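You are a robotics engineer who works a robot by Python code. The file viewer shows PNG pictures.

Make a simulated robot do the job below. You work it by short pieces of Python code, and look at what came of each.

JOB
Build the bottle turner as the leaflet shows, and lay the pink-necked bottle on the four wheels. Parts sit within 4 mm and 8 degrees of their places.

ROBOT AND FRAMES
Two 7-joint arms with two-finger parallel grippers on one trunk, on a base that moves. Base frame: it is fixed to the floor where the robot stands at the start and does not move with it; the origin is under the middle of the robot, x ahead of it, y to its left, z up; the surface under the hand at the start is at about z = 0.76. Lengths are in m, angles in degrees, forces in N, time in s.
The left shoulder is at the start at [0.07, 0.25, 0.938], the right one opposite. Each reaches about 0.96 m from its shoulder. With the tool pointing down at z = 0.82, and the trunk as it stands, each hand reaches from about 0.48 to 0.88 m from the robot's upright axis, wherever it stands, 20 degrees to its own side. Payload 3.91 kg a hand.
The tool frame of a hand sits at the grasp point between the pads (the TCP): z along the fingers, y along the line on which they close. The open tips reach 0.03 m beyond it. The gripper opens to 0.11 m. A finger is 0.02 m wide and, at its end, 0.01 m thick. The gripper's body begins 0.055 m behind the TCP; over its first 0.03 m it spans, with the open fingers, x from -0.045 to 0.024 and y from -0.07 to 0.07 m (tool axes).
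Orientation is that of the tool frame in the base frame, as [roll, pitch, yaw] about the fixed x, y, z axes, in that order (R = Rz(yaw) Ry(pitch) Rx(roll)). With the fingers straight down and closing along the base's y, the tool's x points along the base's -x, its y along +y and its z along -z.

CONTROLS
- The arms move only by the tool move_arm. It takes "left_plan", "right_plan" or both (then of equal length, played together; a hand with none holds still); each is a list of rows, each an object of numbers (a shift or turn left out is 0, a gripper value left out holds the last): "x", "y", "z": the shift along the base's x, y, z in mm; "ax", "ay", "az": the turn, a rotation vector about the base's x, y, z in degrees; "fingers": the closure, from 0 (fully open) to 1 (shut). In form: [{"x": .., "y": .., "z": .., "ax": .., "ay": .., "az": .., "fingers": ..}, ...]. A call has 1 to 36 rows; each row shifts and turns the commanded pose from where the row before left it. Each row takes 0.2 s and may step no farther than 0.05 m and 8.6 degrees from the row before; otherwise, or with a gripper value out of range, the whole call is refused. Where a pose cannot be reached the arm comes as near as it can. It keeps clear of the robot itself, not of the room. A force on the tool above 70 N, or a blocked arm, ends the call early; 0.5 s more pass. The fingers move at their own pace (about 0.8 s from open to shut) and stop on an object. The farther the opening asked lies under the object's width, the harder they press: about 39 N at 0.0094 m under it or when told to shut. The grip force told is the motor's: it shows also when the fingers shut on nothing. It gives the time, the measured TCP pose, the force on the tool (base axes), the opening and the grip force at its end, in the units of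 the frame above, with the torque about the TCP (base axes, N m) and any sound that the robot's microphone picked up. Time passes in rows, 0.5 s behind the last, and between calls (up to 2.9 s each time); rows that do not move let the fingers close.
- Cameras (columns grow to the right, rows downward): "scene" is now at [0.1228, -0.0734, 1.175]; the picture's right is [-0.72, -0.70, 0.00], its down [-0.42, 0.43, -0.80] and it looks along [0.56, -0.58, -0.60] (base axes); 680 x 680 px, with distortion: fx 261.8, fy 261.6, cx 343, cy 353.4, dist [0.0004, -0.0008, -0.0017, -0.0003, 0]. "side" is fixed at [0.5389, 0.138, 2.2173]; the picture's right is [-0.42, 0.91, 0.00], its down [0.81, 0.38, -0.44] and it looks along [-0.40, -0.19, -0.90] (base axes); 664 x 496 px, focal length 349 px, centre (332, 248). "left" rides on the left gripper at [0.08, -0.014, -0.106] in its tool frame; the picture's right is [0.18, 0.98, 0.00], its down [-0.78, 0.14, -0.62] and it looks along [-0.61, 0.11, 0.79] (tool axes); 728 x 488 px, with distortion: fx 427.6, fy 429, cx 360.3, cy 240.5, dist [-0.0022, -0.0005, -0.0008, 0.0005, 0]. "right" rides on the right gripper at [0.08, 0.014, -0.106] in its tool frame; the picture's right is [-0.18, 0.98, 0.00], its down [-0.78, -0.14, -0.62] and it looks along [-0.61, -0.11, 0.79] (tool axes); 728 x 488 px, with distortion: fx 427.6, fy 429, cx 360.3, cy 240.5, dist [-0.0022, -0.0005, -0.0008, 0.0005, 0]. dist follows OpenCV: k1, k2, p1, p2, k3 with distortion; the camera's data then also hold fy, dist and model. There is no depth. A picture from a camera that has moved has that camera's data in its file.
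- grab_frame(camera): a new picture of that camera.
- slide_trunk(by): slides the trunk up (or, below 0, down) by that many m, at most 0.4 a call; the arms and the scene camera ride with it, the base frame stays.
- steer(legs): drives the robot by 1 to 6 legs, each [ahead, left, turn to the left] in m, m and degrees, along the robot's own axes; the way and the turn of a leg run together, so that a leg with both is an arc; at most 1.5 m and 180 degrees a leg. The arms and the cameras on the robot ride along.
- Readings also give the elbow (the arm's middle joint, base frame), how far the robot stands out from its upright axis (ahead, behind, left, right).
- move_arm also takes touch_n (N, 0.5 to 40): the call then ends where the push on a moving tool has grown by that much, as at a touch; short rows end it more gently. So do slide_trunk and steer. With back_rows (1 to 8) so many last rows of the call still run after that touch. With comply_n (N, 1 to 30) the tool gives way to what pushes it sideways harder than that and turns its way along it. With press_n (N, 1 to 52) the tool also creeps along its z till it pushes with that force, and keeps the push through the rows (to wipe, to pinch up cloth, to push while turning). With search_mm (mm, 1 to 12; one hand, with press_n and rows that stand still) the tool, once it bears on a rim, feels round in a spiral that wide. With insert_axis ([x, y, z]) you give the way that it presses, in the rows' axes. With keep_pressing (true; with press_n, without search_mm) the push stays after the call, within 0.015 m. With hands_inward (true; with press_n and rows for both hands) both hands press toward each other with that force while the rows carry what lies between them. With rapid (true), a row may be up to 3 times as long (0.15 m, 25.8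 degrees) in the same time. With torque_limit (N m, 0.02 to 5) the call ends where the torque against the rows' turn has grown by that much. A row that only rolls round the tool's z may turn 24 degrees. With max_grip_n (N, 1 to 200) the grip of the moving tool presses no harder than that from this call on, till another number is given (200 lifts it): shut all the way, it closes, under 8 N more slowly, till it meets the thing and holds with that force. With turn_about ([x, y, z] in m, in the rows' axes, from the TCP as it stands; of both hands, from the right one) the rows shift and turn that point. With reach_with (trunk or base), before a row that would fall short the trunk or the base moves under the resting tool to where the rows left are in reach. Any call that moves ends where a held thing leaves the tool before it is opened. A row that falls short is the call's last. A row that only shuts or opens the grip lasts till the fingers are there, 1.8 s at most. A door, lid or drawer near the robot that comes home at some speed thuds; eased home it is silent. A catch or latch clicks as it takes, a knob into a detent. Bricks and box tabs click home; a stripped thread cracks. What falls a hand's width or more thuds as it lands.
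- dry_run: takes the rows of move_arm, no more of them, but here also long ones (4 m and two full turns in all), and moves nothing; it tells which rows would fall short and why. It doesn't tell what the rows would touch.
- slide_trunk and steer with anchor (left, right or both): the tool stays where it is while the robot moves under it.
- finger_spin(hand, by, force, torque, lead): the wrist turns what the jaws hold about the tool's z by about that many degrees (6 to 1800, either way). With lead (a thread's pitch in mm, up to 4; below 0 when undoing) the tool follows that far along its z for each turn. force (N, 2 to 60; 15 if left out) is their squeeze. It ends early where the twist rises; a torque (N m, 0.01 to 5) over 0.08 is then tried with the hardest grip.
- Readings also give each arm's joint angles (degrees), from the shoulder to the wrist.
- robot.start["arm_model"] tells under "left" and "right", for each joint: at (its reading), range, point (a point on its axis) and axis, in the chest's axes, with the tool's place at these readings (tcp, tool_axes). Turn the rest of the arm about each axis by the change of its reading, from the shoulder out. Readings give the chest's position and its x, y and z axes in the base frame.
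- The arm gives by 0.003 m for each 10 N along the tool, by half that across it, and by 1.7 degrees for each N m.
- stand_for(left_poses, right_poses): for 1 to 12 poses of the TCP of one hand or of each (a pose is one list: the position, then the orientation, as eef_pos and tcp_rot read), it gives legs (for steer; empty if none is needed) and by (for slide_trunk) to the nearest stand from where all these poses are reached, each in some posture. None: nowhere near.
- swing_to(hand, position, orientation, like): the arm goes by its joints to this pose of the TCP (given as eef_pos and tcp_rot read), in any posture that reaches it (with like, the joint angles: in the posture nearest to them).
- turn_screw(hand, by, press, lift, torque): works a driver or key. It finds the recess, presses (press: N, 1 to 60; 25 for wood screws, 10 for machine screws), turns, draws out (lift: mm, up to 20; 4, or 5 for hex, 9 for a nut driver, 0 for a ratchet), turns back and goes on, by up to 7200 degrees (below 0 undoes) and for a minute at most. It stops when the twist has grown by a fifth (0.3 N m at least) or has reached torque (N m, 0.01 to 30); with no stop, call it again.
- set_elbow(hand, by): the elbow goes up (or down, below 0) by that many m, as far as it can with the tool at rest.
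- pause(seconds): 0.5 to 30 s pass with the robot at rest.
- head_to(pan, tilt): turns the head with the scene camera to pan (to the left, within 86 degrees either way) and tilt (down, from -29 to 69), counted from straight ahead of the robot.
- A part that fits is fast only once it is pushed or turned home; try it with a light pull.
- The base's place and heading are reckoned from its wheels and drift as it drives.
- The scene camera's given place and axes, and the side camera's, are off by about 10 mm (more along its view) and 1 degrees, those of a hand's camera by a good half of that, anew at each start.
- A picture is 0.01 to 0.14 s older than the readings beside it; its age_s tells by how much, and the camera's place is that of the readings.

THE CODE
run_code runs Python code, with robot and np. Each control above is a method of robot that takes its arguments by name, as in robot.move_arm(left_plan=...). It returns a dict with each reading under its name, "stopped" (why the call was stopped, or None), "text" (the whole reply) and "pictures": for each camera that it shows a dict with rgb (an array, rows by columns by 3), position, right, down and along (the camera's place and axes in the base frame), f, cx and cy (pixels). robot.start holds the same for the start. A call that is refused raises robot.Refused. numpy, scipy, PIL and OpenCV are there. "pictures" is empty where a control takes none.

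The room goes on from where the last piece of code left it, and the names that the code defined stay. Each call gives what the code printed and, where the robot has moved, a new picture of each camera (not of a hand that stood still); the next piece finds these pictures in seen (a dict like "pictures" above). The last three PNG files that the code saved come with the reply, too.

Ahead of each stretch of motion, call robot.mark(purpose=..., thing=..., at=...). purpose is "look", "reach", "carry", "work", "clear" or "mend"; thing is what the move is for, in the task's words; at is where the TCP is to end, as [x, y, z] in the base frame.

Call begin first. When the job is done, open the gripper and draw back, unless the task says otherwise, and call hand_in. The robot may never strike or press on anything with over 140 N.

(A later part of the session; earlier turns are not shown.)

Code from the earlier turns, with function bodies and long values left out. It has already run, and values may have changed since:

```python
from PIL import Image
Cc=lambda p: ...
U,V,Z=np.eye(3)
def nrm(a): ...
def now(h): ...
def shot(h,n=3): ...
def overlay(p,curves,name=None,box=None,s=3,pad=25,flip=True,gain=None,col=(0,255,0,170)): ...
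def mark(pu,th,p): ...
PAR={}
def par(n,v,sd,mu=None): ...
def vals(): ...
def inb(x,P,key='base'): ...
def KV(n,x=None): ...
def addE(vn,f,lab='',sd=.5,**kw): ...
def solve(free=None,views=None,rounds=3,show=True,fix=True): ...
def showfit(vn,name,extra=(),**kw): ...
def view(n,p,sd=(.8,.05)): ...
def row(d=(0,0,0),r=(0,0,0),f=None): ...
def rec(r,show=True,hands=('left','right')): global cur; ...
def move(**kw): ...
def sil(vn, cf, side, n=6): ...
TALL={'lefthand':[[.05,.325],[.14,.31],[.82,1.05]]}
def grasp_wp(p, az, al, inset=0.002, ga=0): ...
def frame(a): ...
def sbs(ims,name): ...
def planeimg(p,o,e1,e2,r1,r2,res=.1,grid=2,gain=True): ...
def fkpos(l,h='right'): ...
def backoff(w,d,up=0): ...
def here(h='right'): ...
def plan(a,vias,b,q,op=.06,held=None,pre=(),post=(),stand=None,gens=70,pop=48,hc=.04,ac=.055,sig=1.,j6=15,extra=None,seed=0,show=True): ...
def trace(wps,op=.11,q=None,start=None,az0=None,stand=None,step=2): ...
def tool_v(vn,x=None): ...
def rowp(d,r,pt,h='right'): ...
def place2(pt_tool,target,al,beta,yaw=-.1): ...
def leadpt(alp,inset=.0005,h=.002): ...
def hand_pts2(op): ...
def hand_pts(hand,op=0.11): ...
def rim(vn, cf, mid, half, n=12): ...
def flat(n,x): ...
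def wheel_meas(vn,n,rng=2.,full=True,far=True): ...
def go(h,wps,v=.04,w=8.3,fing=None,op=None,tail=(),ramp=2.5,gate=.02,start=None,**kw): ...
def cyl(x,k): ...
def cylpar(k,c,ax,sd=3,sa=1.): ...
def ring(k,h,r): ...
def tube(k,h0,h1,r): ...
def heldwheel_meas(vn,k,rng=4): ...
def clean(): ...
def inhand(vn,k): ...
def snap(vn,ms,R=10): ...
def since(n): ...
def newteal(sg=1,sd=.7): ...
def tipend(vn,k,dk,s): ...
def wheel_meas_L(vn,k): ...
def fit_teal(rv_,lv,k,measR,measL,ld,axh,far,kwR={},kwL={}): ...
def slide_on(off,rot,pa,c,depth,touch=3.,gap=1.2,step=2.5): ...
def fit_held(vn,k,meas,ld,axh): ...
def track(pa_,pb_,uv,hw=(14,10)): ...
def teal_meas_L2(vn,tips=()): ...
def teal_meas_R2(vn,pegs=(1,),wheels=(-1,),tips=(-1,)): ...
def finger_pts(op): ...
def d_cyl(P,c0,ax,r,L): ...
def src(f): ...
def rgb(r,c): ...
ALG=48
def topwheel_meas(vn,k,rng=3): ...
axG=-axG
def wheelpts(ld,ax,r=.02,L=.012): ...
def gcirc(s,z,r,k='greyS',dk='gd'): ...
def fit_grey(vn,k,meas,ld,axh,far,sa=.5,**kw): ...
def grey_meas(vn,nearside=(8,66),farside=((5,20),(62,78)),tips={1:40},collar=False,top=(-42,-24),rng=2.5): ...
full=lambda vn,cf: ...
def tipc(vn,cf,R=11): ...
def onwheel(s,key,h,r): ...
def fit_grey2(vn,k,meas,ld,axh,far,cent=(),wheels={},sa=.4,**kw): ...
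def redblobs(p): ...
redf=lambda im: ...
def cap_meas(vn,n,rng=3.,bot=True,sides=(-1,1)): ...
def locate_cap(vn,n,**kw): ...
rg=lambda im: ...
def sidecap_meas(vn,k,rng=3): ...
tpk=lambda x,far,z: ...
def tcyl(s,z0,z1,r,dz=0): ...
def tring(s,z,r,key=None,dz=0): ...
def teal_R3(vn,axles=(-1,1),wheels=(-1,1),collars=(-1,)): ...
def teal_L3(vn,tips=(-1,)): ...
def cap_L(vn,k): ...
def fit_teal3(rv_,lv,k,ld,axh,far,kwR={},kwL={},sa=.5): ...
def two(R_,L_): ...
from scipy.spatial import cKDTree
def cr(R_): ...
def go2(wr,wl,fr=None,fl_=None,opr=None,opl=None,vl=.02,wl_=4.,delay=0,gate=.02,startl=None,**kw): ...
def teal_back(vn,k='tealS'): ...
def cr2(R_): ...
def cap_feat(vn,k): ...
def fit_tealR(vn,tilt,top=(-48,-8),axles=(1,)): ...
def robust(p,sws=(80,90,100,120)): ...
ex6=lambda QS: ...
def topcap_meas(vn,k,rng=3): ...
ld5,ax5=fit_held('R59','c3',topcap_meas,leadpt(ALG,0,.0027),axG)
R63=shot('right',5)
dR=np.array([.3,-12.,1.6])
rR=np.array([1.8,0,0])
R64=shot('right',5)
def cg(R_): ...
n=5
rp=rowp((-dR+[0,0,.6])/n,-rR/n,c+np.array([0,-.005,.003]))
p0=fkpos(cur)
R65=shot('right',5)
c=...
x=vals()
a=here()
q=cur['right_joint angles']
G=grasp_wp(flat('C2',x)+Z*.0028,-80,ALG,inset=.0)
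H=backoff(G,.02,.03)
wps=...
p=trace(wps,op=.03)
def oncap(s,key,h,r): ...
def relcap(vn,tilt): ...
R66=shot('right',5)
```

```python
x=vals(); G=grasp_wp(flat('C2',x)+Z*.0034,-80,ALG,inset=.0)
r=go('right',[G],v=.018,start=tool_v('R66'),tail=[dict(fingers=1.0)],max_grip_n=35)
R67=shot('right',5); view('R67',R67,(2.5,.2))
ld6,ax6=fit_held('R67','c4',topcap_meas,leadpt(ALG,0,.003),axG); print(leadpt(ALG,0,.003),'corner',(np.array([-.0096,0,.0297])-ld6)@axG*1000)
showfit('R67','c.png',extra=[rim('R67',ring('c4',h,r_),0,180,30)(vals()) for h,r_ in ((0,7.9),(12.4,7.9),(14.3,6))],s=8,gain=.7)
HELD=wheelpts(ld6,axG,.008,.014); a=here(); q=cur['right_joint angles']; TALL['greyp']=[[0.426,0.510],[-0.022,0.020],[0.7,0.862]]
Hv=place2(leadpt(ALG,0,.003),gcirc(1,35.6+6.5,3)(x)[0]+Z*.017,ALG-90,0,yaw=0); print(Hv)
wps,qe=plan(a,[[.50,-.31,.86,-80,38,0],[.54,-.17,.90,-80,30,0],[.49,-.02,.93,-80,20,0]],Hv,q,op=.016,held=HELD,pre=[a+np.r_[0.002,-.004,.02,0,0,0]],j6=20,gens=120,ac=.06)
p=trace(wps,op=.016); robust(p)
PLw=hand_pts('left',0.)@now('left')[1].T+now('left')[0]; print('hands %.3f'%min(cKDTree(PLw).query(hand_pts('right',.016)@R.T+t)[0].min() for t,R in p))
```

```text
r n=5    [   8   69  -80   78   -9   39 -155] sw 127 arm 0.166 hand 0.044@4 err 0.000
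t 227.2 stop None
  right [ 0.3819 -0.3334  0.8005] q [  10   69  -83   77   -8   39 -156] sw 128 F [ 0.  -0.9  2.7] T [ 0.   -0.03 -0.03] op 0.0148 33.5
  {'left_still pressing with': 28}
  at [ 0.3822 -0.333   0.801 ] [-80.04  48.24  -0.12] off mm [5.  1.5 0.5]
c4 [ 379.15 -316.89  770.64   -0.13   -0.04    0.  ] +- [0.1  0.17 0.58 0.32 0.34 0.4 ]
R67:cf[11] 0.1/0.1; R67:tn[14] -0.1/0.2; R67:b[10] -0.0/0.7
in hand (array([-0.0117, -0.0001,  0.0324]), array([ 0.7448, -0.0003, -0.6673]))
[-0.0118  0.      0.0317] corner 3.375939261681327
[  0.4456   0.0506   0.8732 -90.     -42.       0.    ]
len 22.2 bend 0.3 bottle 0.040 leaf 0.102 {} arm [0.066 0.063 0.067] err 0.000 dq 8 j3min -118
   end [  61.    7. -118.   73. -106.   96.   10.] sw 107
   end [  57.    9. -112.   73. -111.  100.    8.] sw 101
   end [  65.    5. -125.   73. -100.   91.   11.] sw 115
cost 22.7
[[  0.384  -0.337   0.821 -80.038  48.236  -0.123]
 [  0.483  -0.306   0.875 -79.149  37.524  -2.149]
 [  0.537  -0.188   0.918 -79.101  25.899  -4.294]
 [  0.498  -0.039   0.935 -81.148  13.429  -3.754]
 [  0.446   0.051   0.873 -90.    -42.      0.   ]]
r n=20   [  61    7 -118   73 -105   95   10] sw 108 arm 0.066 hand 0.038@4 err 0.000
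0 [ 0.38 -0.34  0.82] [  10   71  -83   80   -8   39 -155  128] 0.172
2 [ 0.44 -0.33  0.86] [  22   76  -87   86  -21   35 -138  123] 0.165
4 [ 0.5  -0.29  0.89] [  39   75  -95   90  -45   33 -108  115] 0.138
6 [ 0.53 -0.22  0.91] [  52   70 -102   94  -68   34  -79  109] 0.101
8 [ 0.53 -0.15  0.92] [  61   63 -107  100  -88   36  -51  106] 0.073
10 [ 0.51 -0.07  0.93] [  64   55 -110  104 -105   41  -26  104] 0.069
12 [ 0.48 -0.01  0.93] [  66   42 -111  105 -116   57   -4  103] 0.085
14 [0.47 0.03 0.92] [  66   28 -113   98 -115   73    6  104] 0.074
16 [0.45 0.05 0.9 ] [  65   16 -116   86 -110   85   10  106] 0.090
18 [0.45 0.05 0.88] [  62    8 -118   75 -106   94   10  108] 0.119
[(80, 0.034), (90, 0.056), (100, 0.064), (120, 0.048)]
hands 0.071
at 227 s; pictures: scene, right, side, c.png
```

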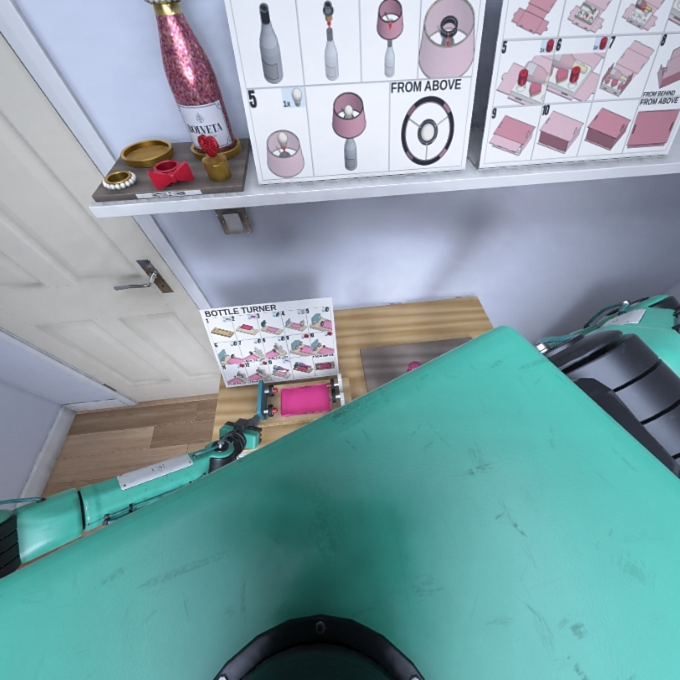

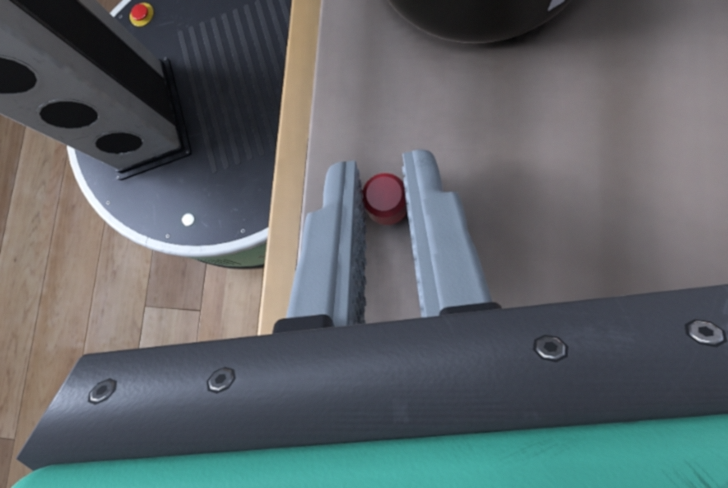

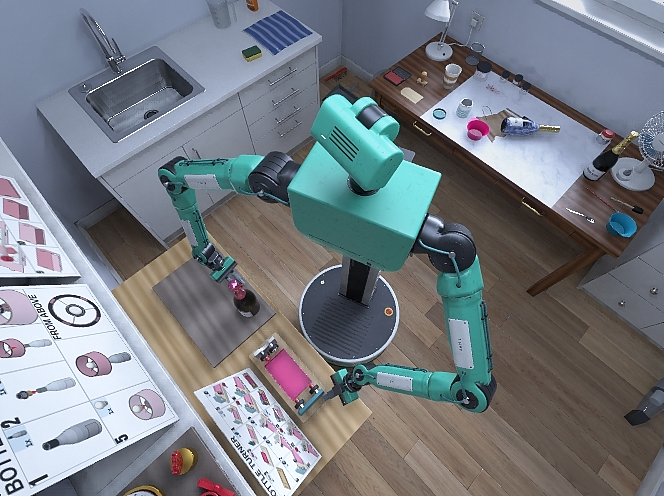

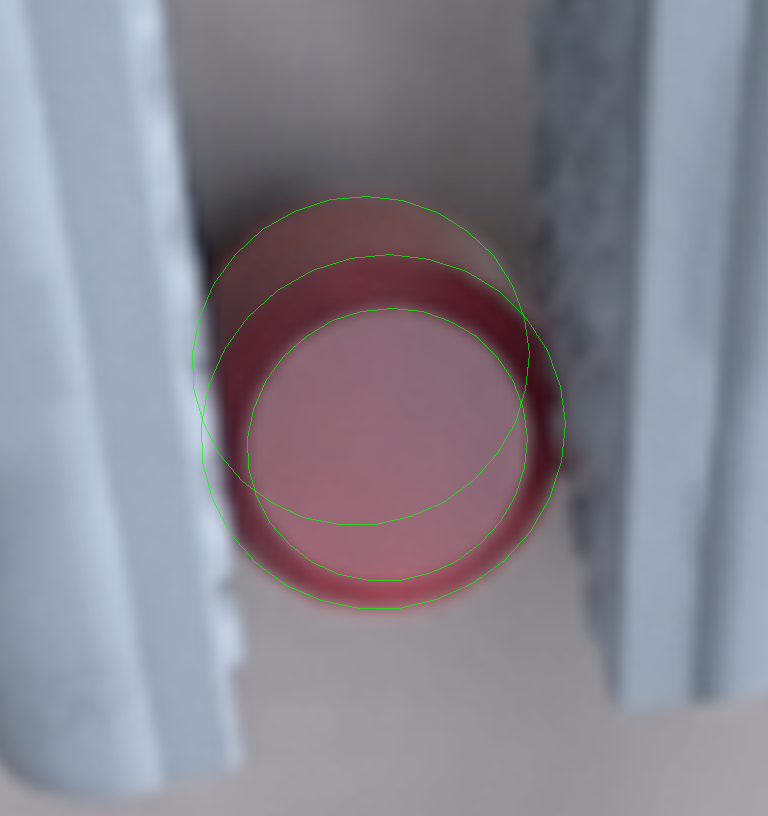

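```python
mark('carry','fourth cap onto the near grey axle',place2(ld6,gcirc(1,26.2,3)(x)[0],ALG-90,0)); r=go('right',wps)
R68=shot('right',5); view('R68',R68,(2.5,.2)); L36=shot('left'); view('L36',L36,(2.5,.2))
off,rot,pa,c=fit_grey2('R68','c4',topcap_meas,ld6,axG,-1,cent=(1,),wheels={-1:(180,80),1:(172,30)},nearside=(6,24),farside=((5,30),(68,79)),top=(-42,-26))
```

```text
r n=20   [  61    7 -118   73 -105   95   10] sw 108 arm 0.066 hand 0.039@4 err 0.000
t 232.3 stop None
  right [0.4442 0.0495 0.8724] q [  60    8 -117   74 -107   97   10] sw 107 F [-0.6  0.2 -0.1] T [ 0.04 -0.01  0.02] op 0.0148 33.4
  {'left_still pressing with': 28}
  at [0.4446 0.0485 0.8714] [-89.72 -42.23   0.31] off mm [-1.  -2.1 -1.8]
1 [386.2558 167.9894] 6.697180064348343
greyS [467.62 -22.97 784.72  -1.04   0.     0.02  -1.  ] +- [0.65 0.66 0.1  0.23 0.05 0.2  0.  ]
v_R68 [-0.34  1.5  -1.47  0.08 -0.01  0.06] +- 
wz-1 [0.05] +- [0.23]
wz1 [0.41] +- [0.23]
c4 [444.4   19.26 856.59  -0.44  -0.     0.04] +- [0.66 0.92 0.28 0.33 0.4  0.34]
R68:s1[6] -0.1/0.5; R68:s-1[8] 0.1/0.1; R68:s-1[4] -0.0/0.2; R68:bot[12] 0.2/0.2; R68:top[0] 0.0/0.0; R68:tc1[2] -0.2/0.1; R68:wr-1[16] 0.0/0.6; R68:wh-1[11] -0.5/0.7; R68:wr1[16] -0.1/0.1; R68:wh1[14] 0.4/0.2; R68:cf[12] 0.1/0.3; R68:tn[13] -0.0/0.3; R68:b[10] -0.2/0.2
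TIP - PART [  1.2257  -5.6178 -15.7313] turn [-0.3587 -0.0054 -0.2943] peg axis [-0.0003  0.9998 -0.0181] in hand (array([-0.0117, -0.0001,  0.0326]), array([ 0.7492, -0.0008, -0.6624]))
at 232 s; pictures: scene, right, side, a.png
```

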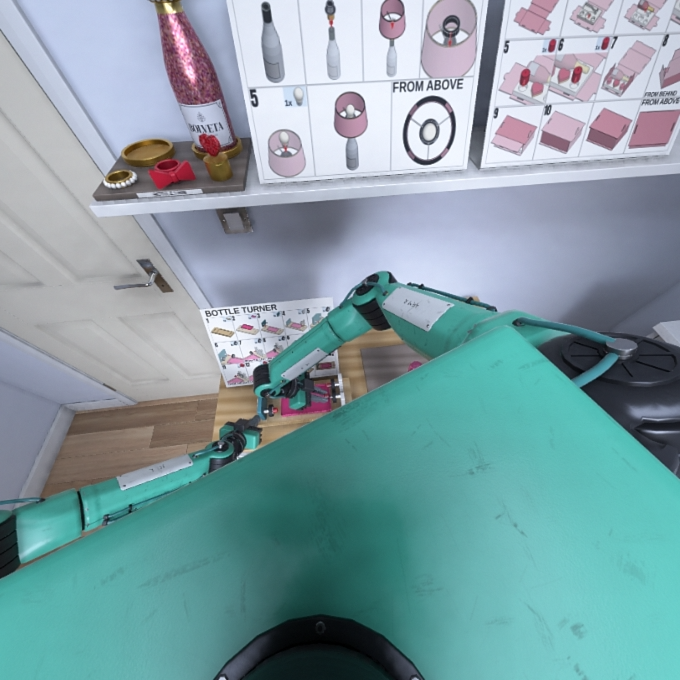

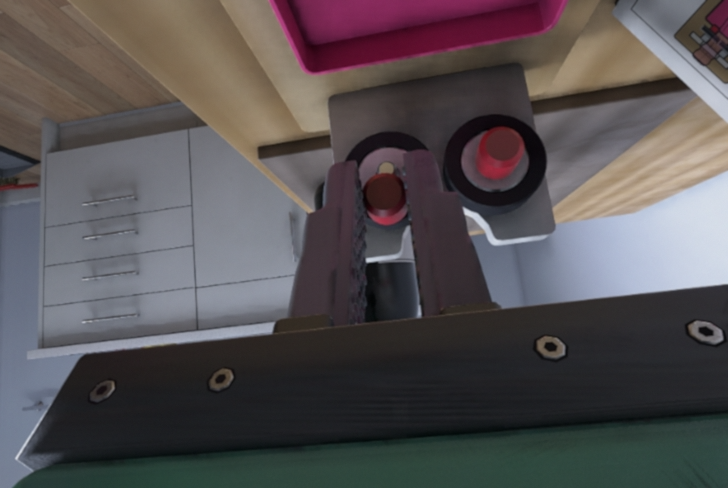

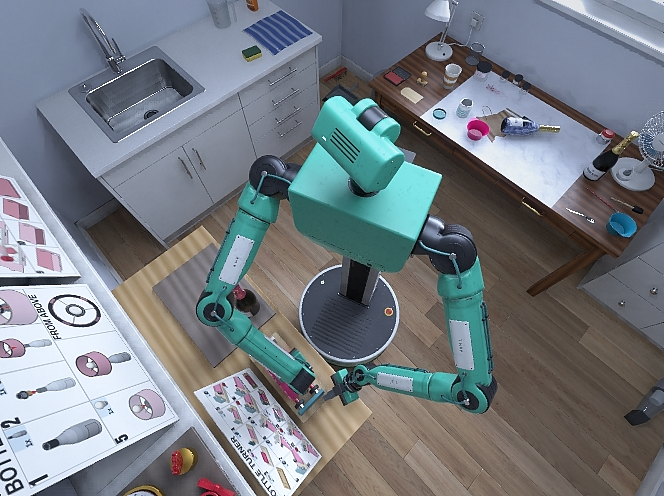

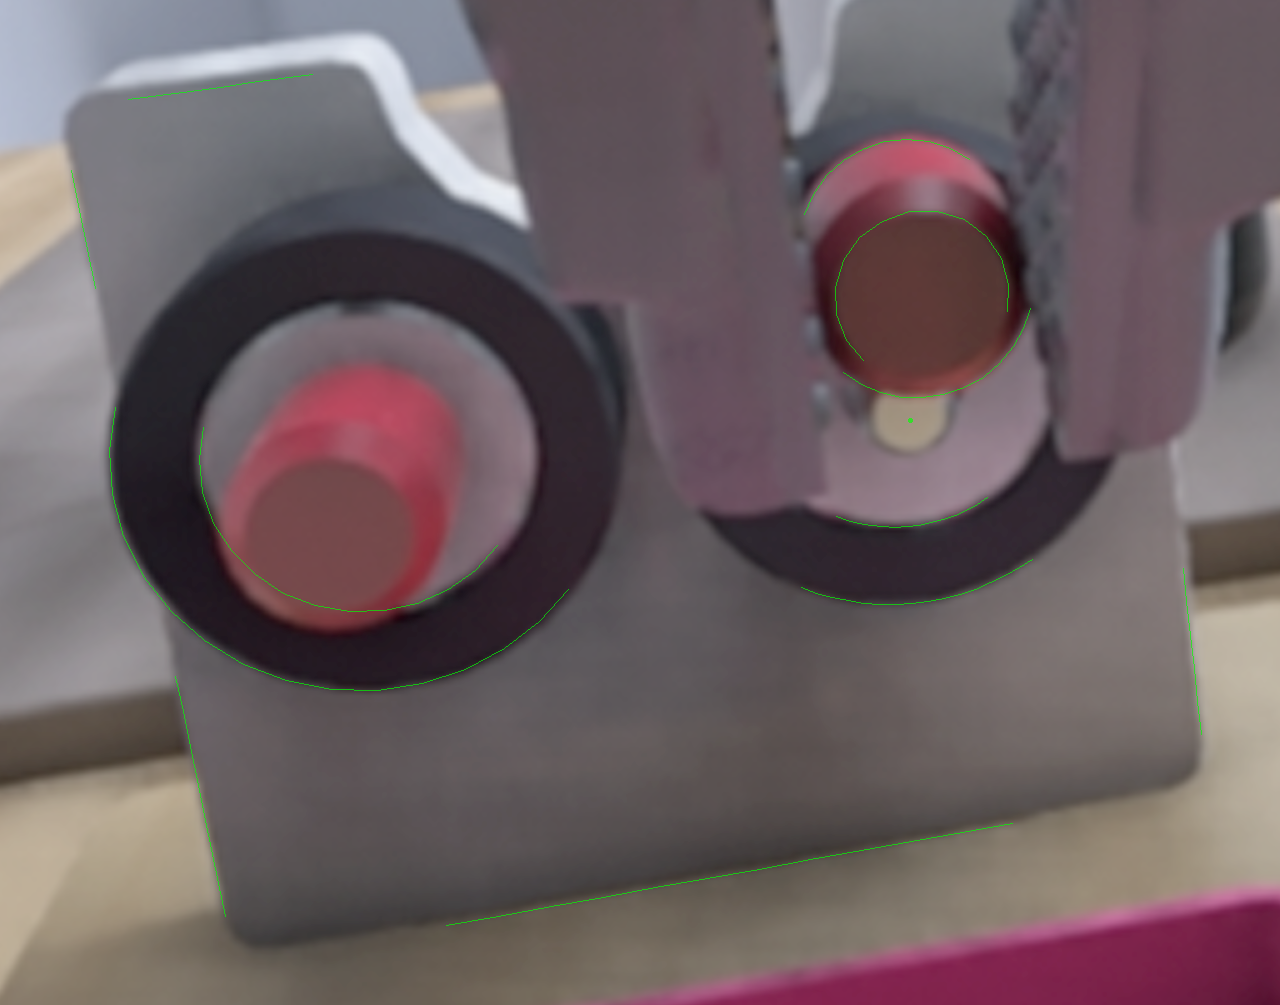

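```python
d=np.array([1.5,-2.5,-14.45]); p0=fkpos(cur)
r=move(right_plan=[row(d*k) for k in (.3,.45,.25)]); print((fkpos(cur)-p0)*1000,d)
R69=shot('right',5); view('R69',R69,(2.5,.2))
off,rot,pa,c=fit_grey2('R69','c4',topcap_meas,ld6,axG,-1,wheels={-1:(180,85),1:(172,14)},nearside=(6,14),farside=((5,30),(68,79)),top=(-42,-26))
T=tool_v('R69'); print('with known grip',(gcirc(1,35.6,3)(vals())[0]-T[0]-T[1]@ld6)*1000)
```

```text
t 233.2 stop None
  right [0.4467 0.0466 0.8585] q [  59    7 -117   71 -108   95    9] sw 107 F [ 0.1  0.6 -1. ] T [-0.02  0.05  0.02] op 0.0148 33.5
  {'left_still pressing with': 28}
[  2.0529  -2.4193 -13.6549] [  1.5   -2.5  -14.45]
greyS [467.51 -22.97 784.72  -1.77  -0.01   0.11  -1.  ] +- [0.65 0.66 0.1  0.36 0.05 0.27 0.  ]
v_R69 [ 0.04  1.57  0.29  0.09 -0.01 -0.12] +- 
wz-1 [0.12] +- [0.44]
wz1 [0.16] +- [0.71]
c4 [446.39  17.21 842.56  -0.3   -0.    -0.09] +- [0.67 0.92 0.28 0.33 0.4  0.34]
R69:s1[4] 0.0/0.1; R69:s-1[8] 0.0/0.2; R69:s-1[4] -0.0/0.0; R69:bot[12] 0.0/0.1; R69:top[0] 0.0/0.0; R69:wr-1[16] 0.1/0.5; R69:wh-1[14] -0.6/0.9; R69:wr1[16] 0.1/0.2; R69:wh1[11] -0.2/0.1; R69:cf[11] 0.0/0.6; R69:tn[13] 0.2/0.2; R69:b[10] -0.2/0.2
TIP - PART [-0.9379 -2.8829 -2.1793] turn [-1.1957 -0.0049 -0.0821] peg axis [-0.002   0.9995 -0.0309] in hand (array([-0.0109, -0.0001,  0.0316]), array([ 0.7479,  0.002 , -0.6638]))
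with known grip [-0.9255 -1.7766 -2.0971]
at 233 s; pictures: scene, right, side, a.png
```

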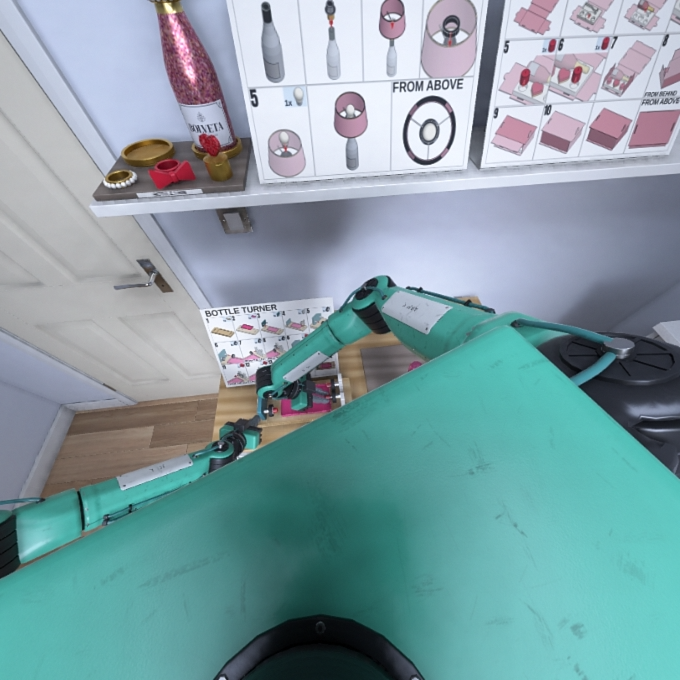

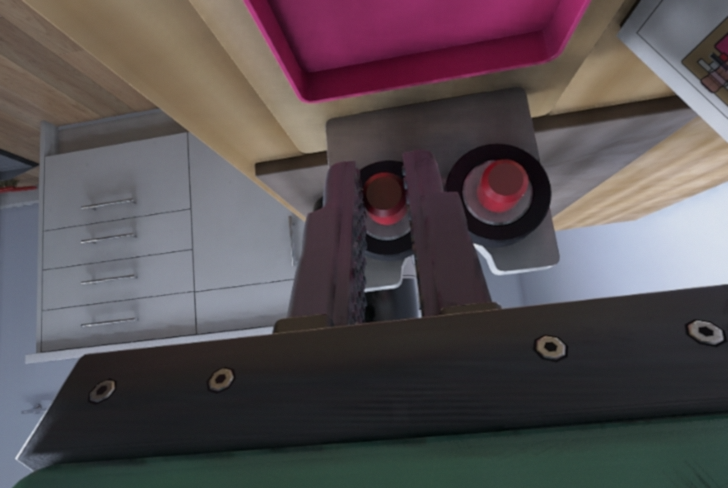

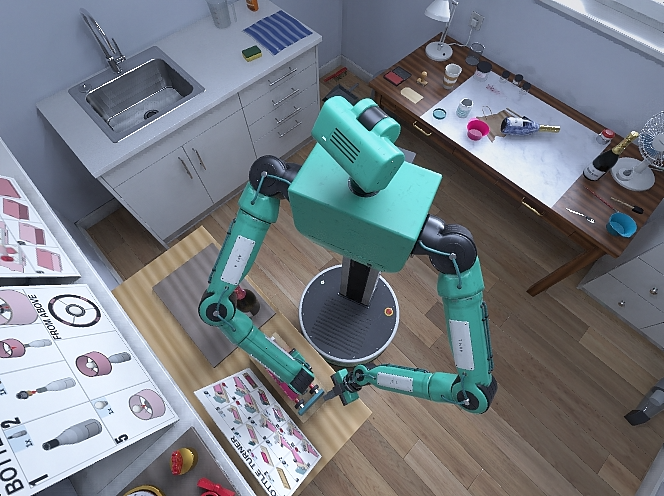

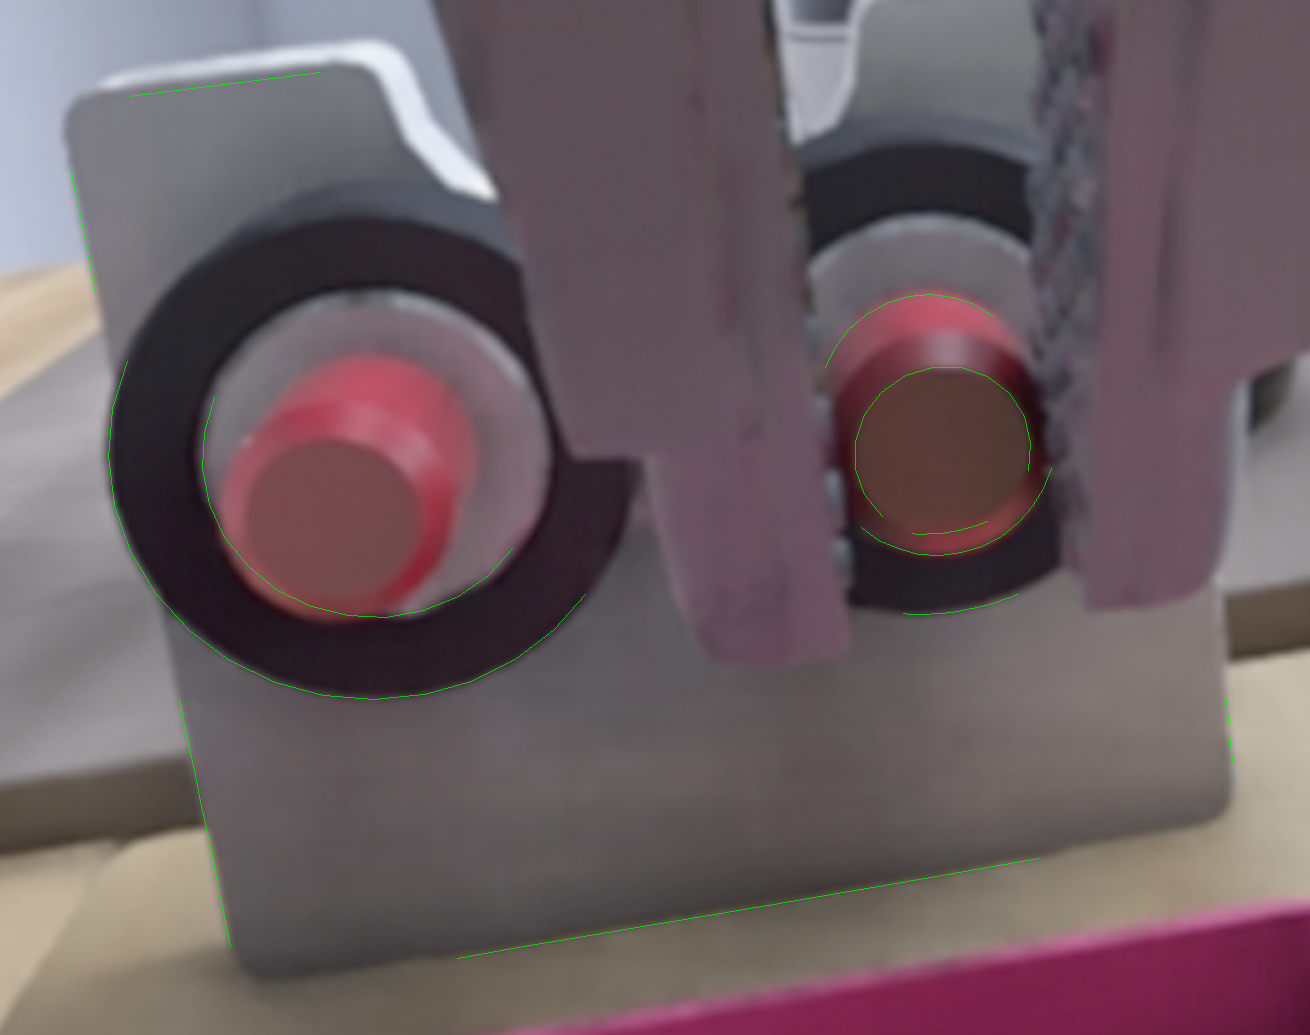

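```python
pa=nrm([0,1,-.05]); r=slide_on(np.array([-.75,-2.0,-.7]),np.zeros(3),pa,c,10.3,touch=6.,gap=1.5,step=1.6)
R70=shot('right',5); view('R70',R70,(2.5,.2))
off,rot,pa,c=fit_grey2('R70','c4',topcap_meas,ld6,axG,-1,wheels={-1:(180,85),1:(172,14)},nearside=(6,14),farside=((5,30),(68,79)),top=(-42,-26))
T=tool_v('R70'); print('with known grip',(gcirc(1,35.6,3)(vals())[0]-T[0]-T[1]@ld6)*1000)
```

```text
t 235.6 stop None
  right [0.4459 0.0368 0.8599] q [  59    9 -118   73 -108   95   10] sw 107 F [0.3 2.  2.4] T [ 0.   -0.01  0.05] op 0.0148 33.4
  {'left_still pressing with': 28}
moved [ -0.7766 -10.051    0.6409] asked [ -0.75   -12.2871  -0.1856]
greyS [467.54 -23.08 784.72  -0.08  -0.02  -0.01  -1.  ] +- [0.65 0.66 0.1  0.35 0.05 0.27 0.  ]
v_R70 [ 0.56  0.41 -0.34 -0.08  0.   -0.33] +- 
wz-1 [-0.85] +- [0.4]
wz1 [-1.66] +- [0.69]
c4 [445.8    7.64 842.9   -0.39  -0.    -0.08] +- [0.67 0.94 0.27 0.33 0.4  0.35]
R70:s1[4] 0.2/0.1; R70:s-1[8] -0.1/0.2; R70:s-1[4] -0.1/0.0; R70:bot[12] -0.4/0.2; R70:top[2] 1.3/0.0; R70:wr-1[16] -0.0/0.4; R70:wh-1[14] 0.1/0.8; R70:wr1[16] 0.0/0.2; R70:wh1[14] -0.3/0.2; R70:cf[12] -0.0/0.7; R70:tn[13] 0.2/0.2; R70:b[9] -0.2/0.1
TIP - PART [-0.2579  4.9633 -1.4496] turn [ 0.4677 -0.0005 -0.3154] peg axis [ 0.0002  1.     -0.0015] in hand (array([-0.0106, -0.0001,  0.0313]), array([ 0.7471,  0.0024, -0.6647]))
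with known grip [-0.2344  6.5021 -1.3326]
at 236 s; pictures: scene, right, side, a.png
```

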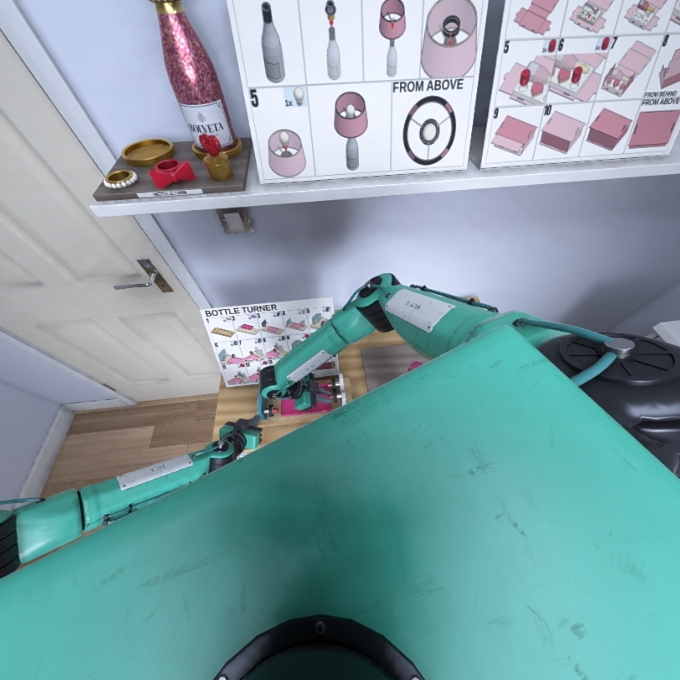

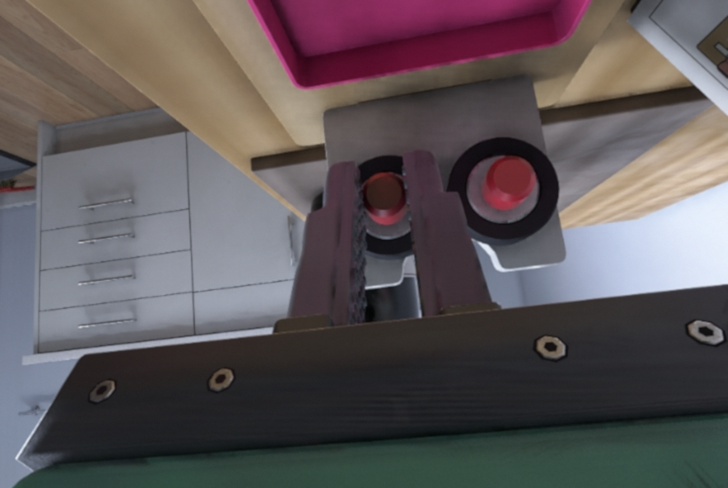

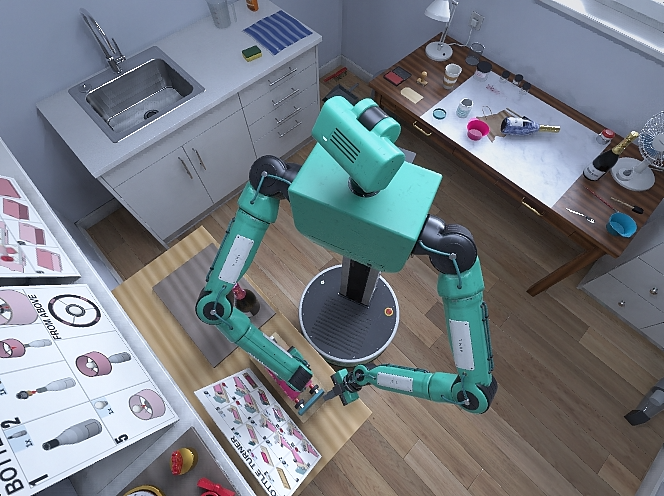

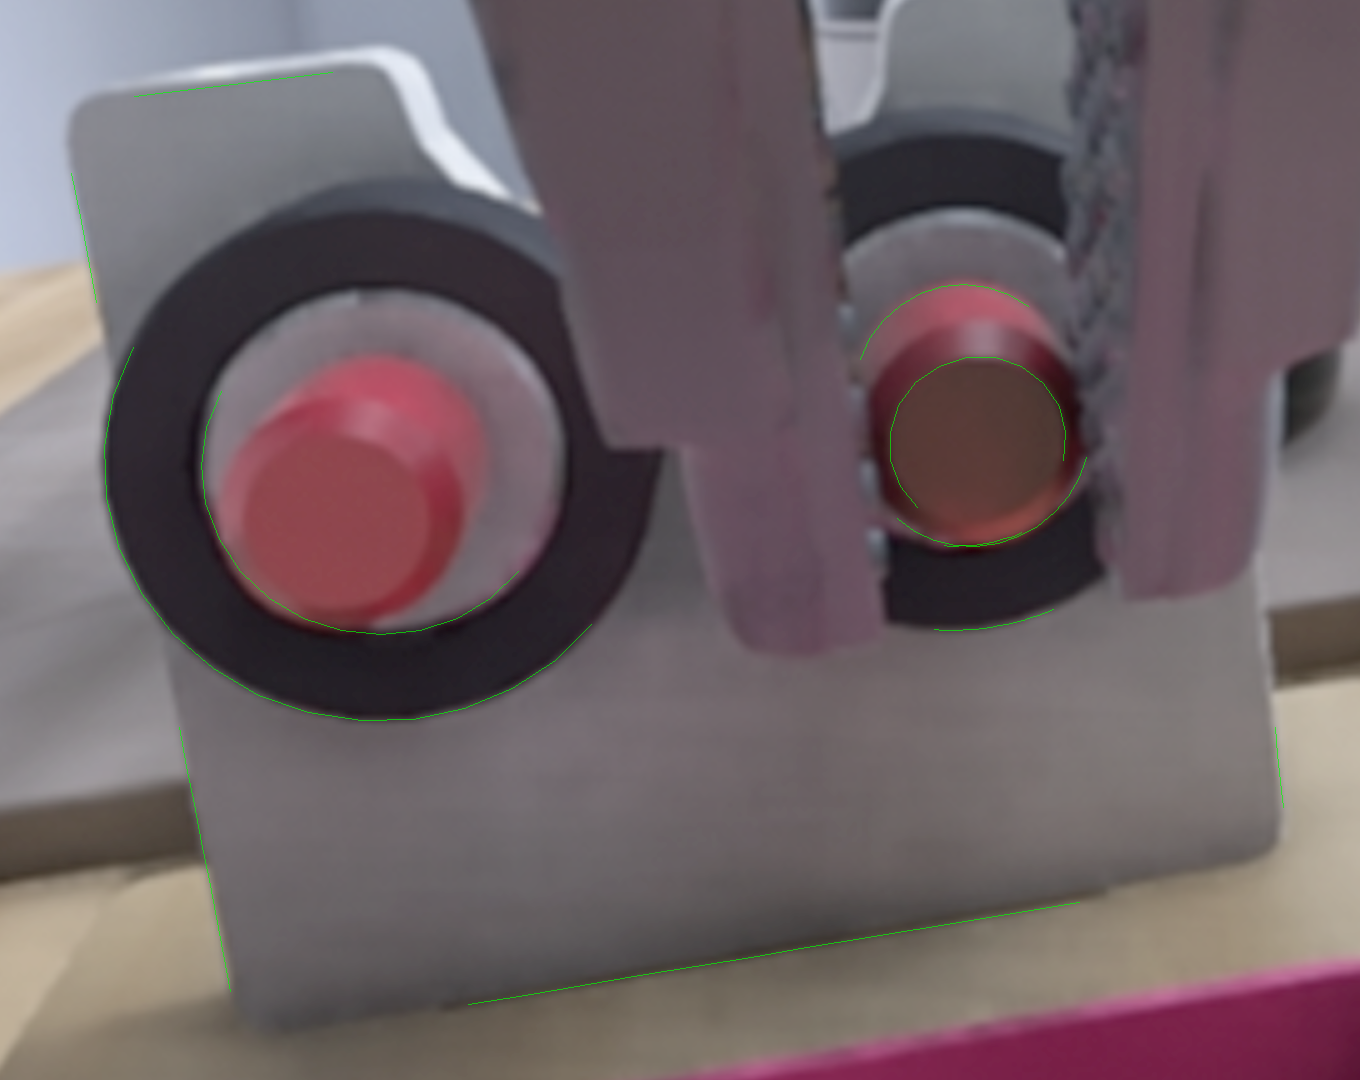

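```python
dR=np.array([.1,-12.3,1.5]); rR=np.array([1.8,0,0]); n=8
mark('work','press the fourth cap home',now('right')[0]-V*.005)
p0=fkpos(cur); rp=rowp(dR/n,rR/n,c); r=move(right_plan=[rp]*n+[row()]*2,touch_n=24.); print((fkpos(cur)-p0)*1000,Cc(r['left_mean force']))
R71=shot('right',5); view('R71',R71,(2.5,.2))
if 'snap' in str(r.get('heard')):
    mark('work','try the fourth cap with a light pull',now('right')[0]+V*.005)
    n=5; rp=rowp((-dR+[0,0,.6])/n,-rR/n,c+np.array([0,-.005,.003])); p0=fkpos(cur); r=move(right_plan=[rp]*n+[row([0,1.6,-.2])]*2+[row()]*2); print((fkpos(cur)-p0)*1000)
    R72=shot('right',5); view('R72',R72,(2.5,.2))
    sbs([Image.fromarray(R_['rgb']).rotate(180).crop((150,190,410,400)).resize((780,630),Image.LANCZOS) for R_ in (R70,R72)],'a.png')
    print([track(R70,R72,uv,hw)[0] for uv,hw in [((385,240),(14,12)),((508,182),(25,25)),((384,195),(16,20)),((300,80),(12,10))]])
```

```text
t 237.8 stop None
  right [0.4467 0.0311 0.8632] q [  60   11 -117   77 -109   93   10] sw 107 F [ 1.5 15.8  0.1] T [ 0.33 -0.02  0.05] op 0.0148 33.3
  {'left_still pressing with': 28, 'heard': 'snap'}
[-0.2066 -6.8311  4.4927] [-0.4724 -0.6646 29.17  ]
t 239.7 stop None
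  right [0.4473 0.038  0.8578] q [  59    9 -118   73 -108   95    9] sw 107 F [ 0.1 -0.8 -0. ] T [-0.07 -0.05 -0.03] op 0.0148 33.8
  {'left_still pressing with': 28}
[ 0.6914  7.9014 -4.861 ]
[array([-0.7179, -1.8604]), array([ 0.6455, -1.7346]), array([-0.5005, -0.4285]), array([0.1818, 0.966 ])]
at 240 s; pictures: scene, side, a.png
```

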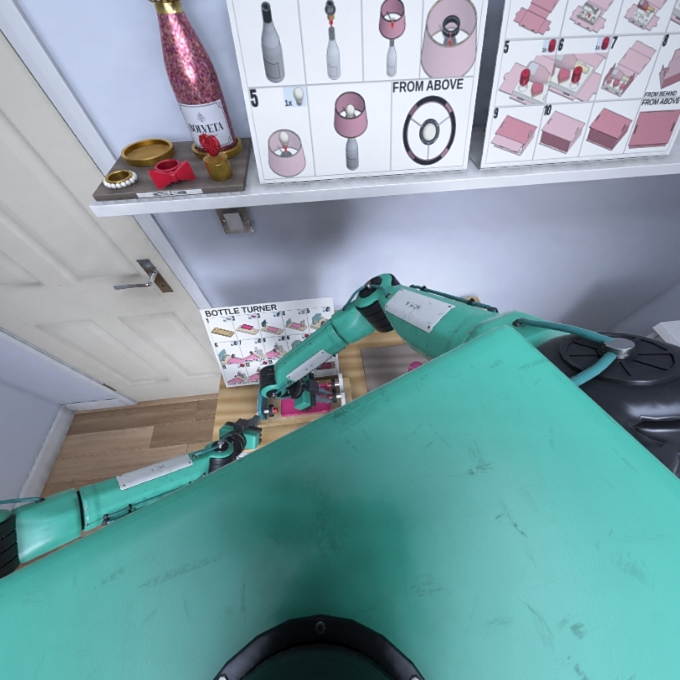

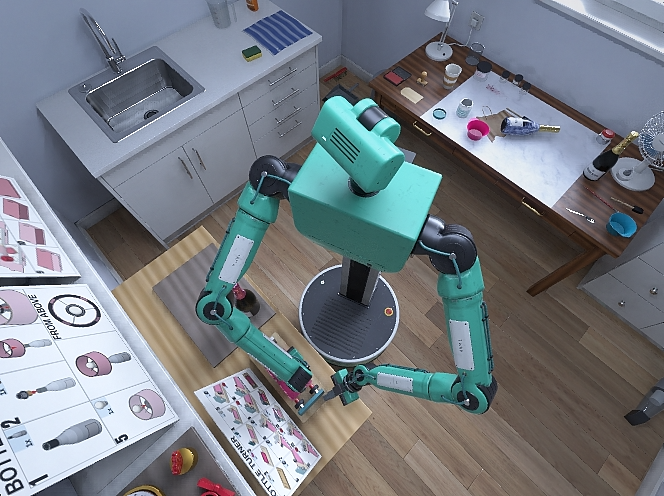

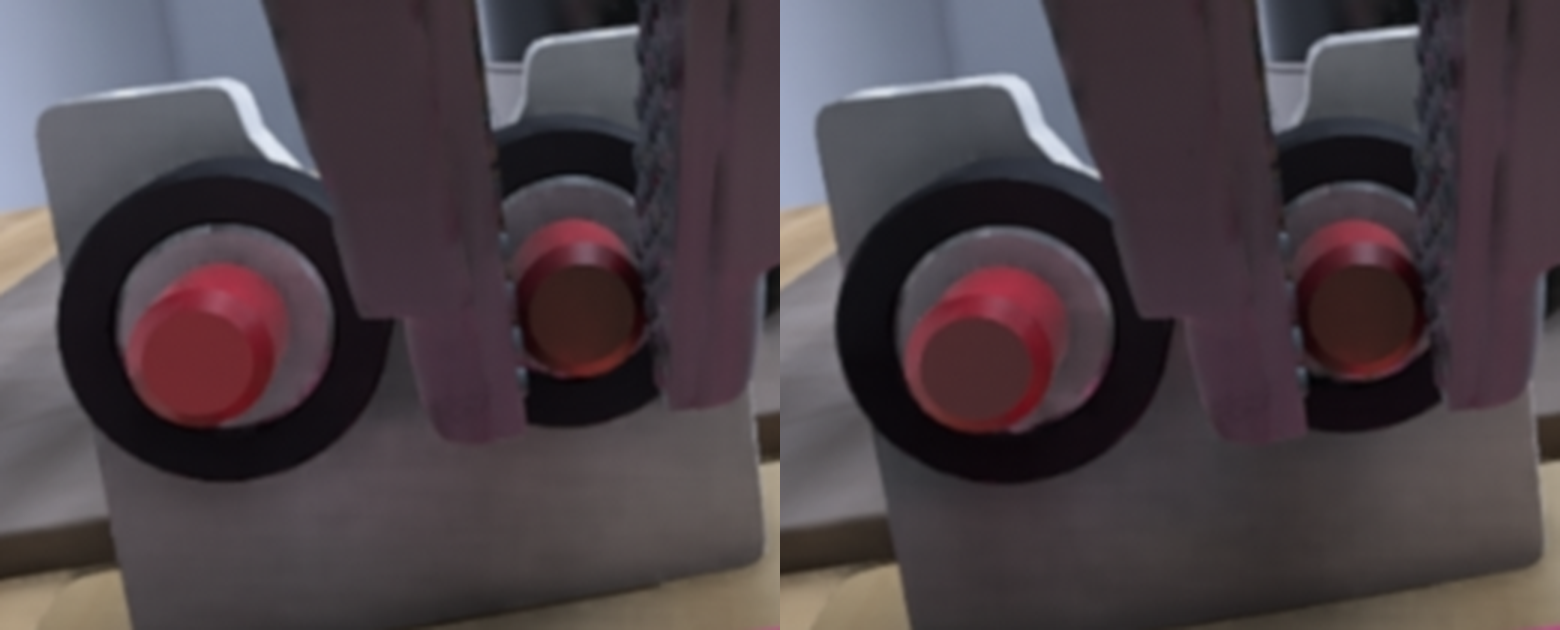

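```python
oL=np.array([0.564,-0.027,0.76]); eL=nrm([0.151,0,0.26])
def leafimg(vn,r1=(-90,0),r2=(5,85),res=.1): return planeimg(KV(vn),oL,-V,eL,r1,r2,res=res,grid=1000)
sbs([leafimg('R29',res=.125),leafimg('R62',res=.125)],'a.png'); sbs([leafimg('L33',res=.125),leafimg('R3',res=.125)],'b.png')
sbs([leafimg('R55',(-250,-150),res=.125),leafimg('L21',(-170,-80),res=.125)],'c.png')
```

```text
at 240 s; pictures: a.png, b.png, c.png
```

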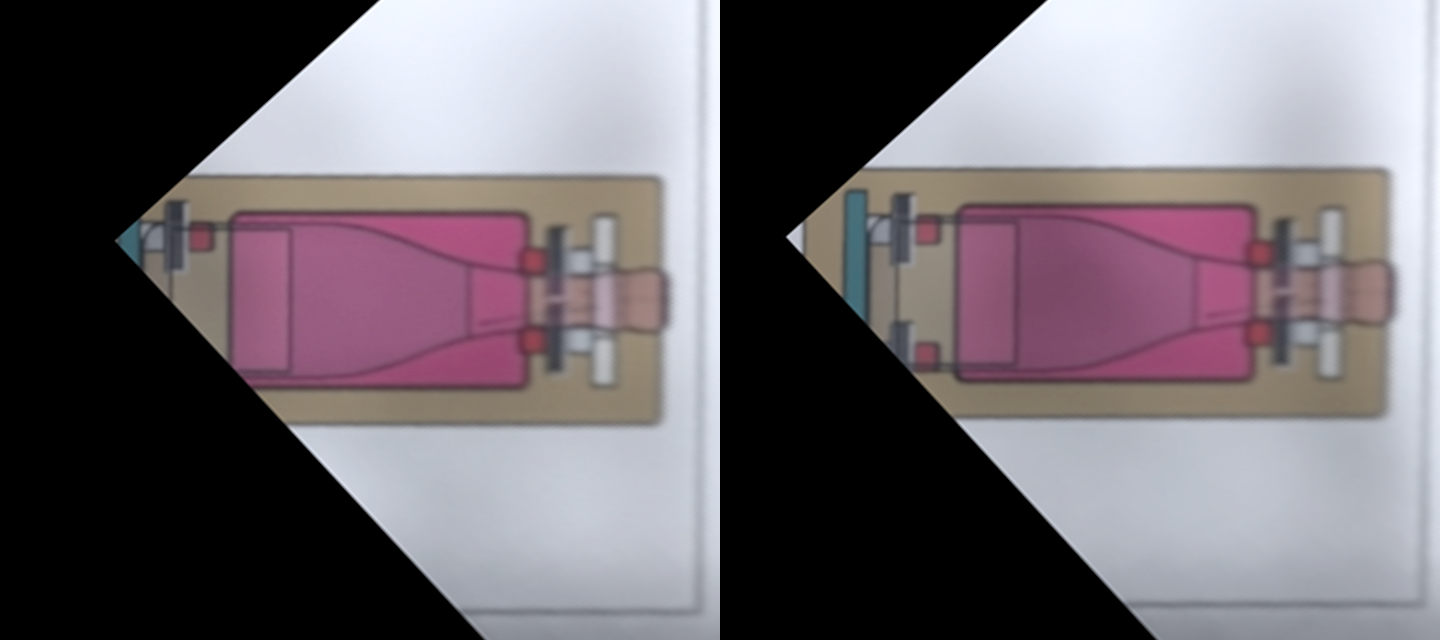

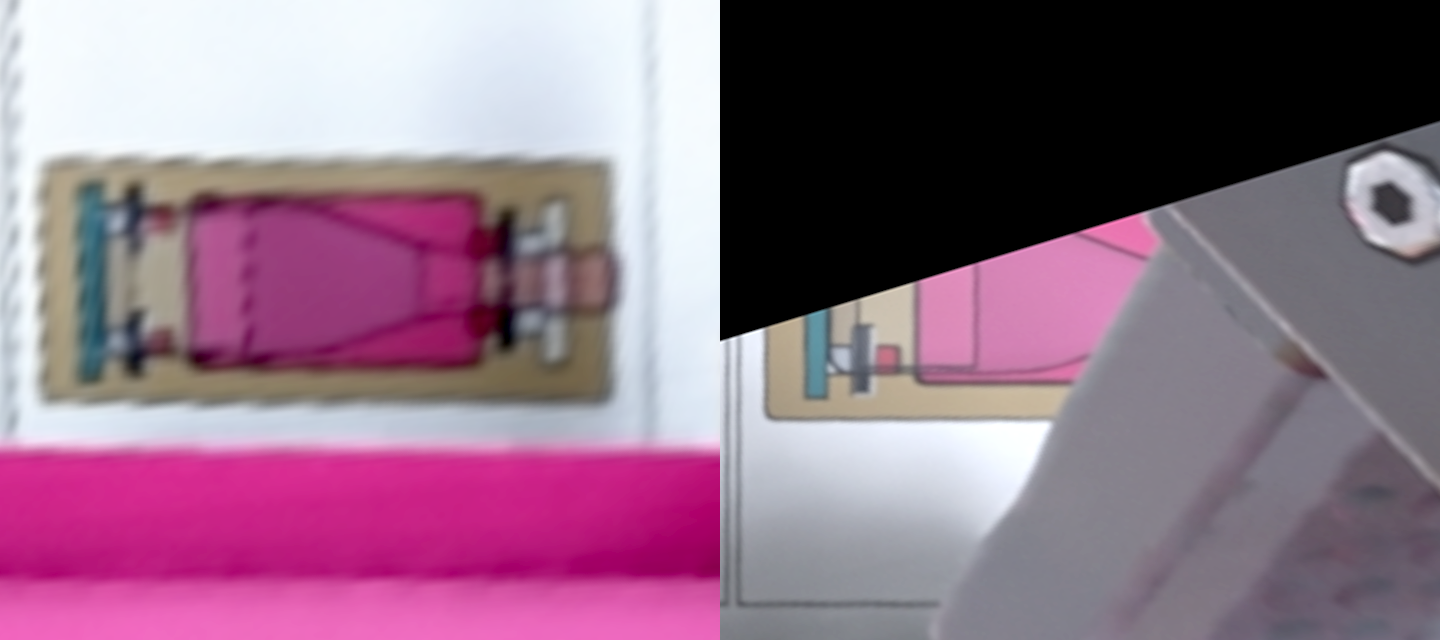

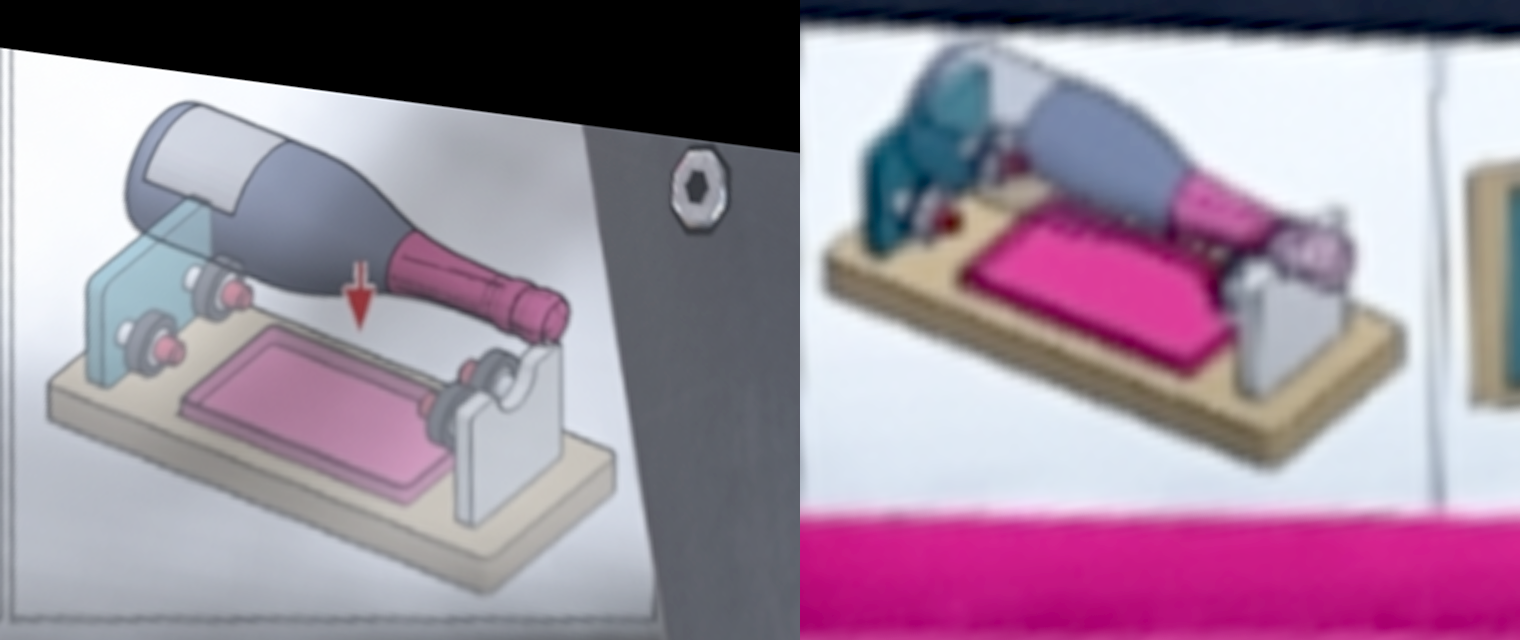

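```python
par('bt',[411,-215,42.5],[4,4,2]); par('lb',[15,83],6)
def bcy(h0,h1): return lambda x:(np.r_[x['bt'][:2],770+h0]*1e-3,np.r_[x['bt'][:2],770+h1]*1e-3,x['bt'][2]*1e-3)
def bring(i): return lambda x:(np.r_[x['bt'][:2],770+x['lb'][i]]*1e-3,Z,x['bt'][2]*1e-3+.0002)
x=vals(); ims=[]
for vn in ('R42','R51','R32','R66'):
    cs=[sil(vn,bcy(12,110),s)(x) for s in (-1,1)]+[rim(vn,bring(i),0,80,30)(x) for i in (0,1)]
    ims.append(overlay(KV(vn),cs,s=2,gain=.6,pad=40))
sbs(ims[:2],'a.png'); sbs(ims[2:],'b.png')
sbs([leafimg('R62',(-82,-48),(30,66),.045),leafimg('R3',(-87,-53),(28,50),.045)],'c.png')
```

```text
at 240 s; pictures: a.png, b.png, c.png
```

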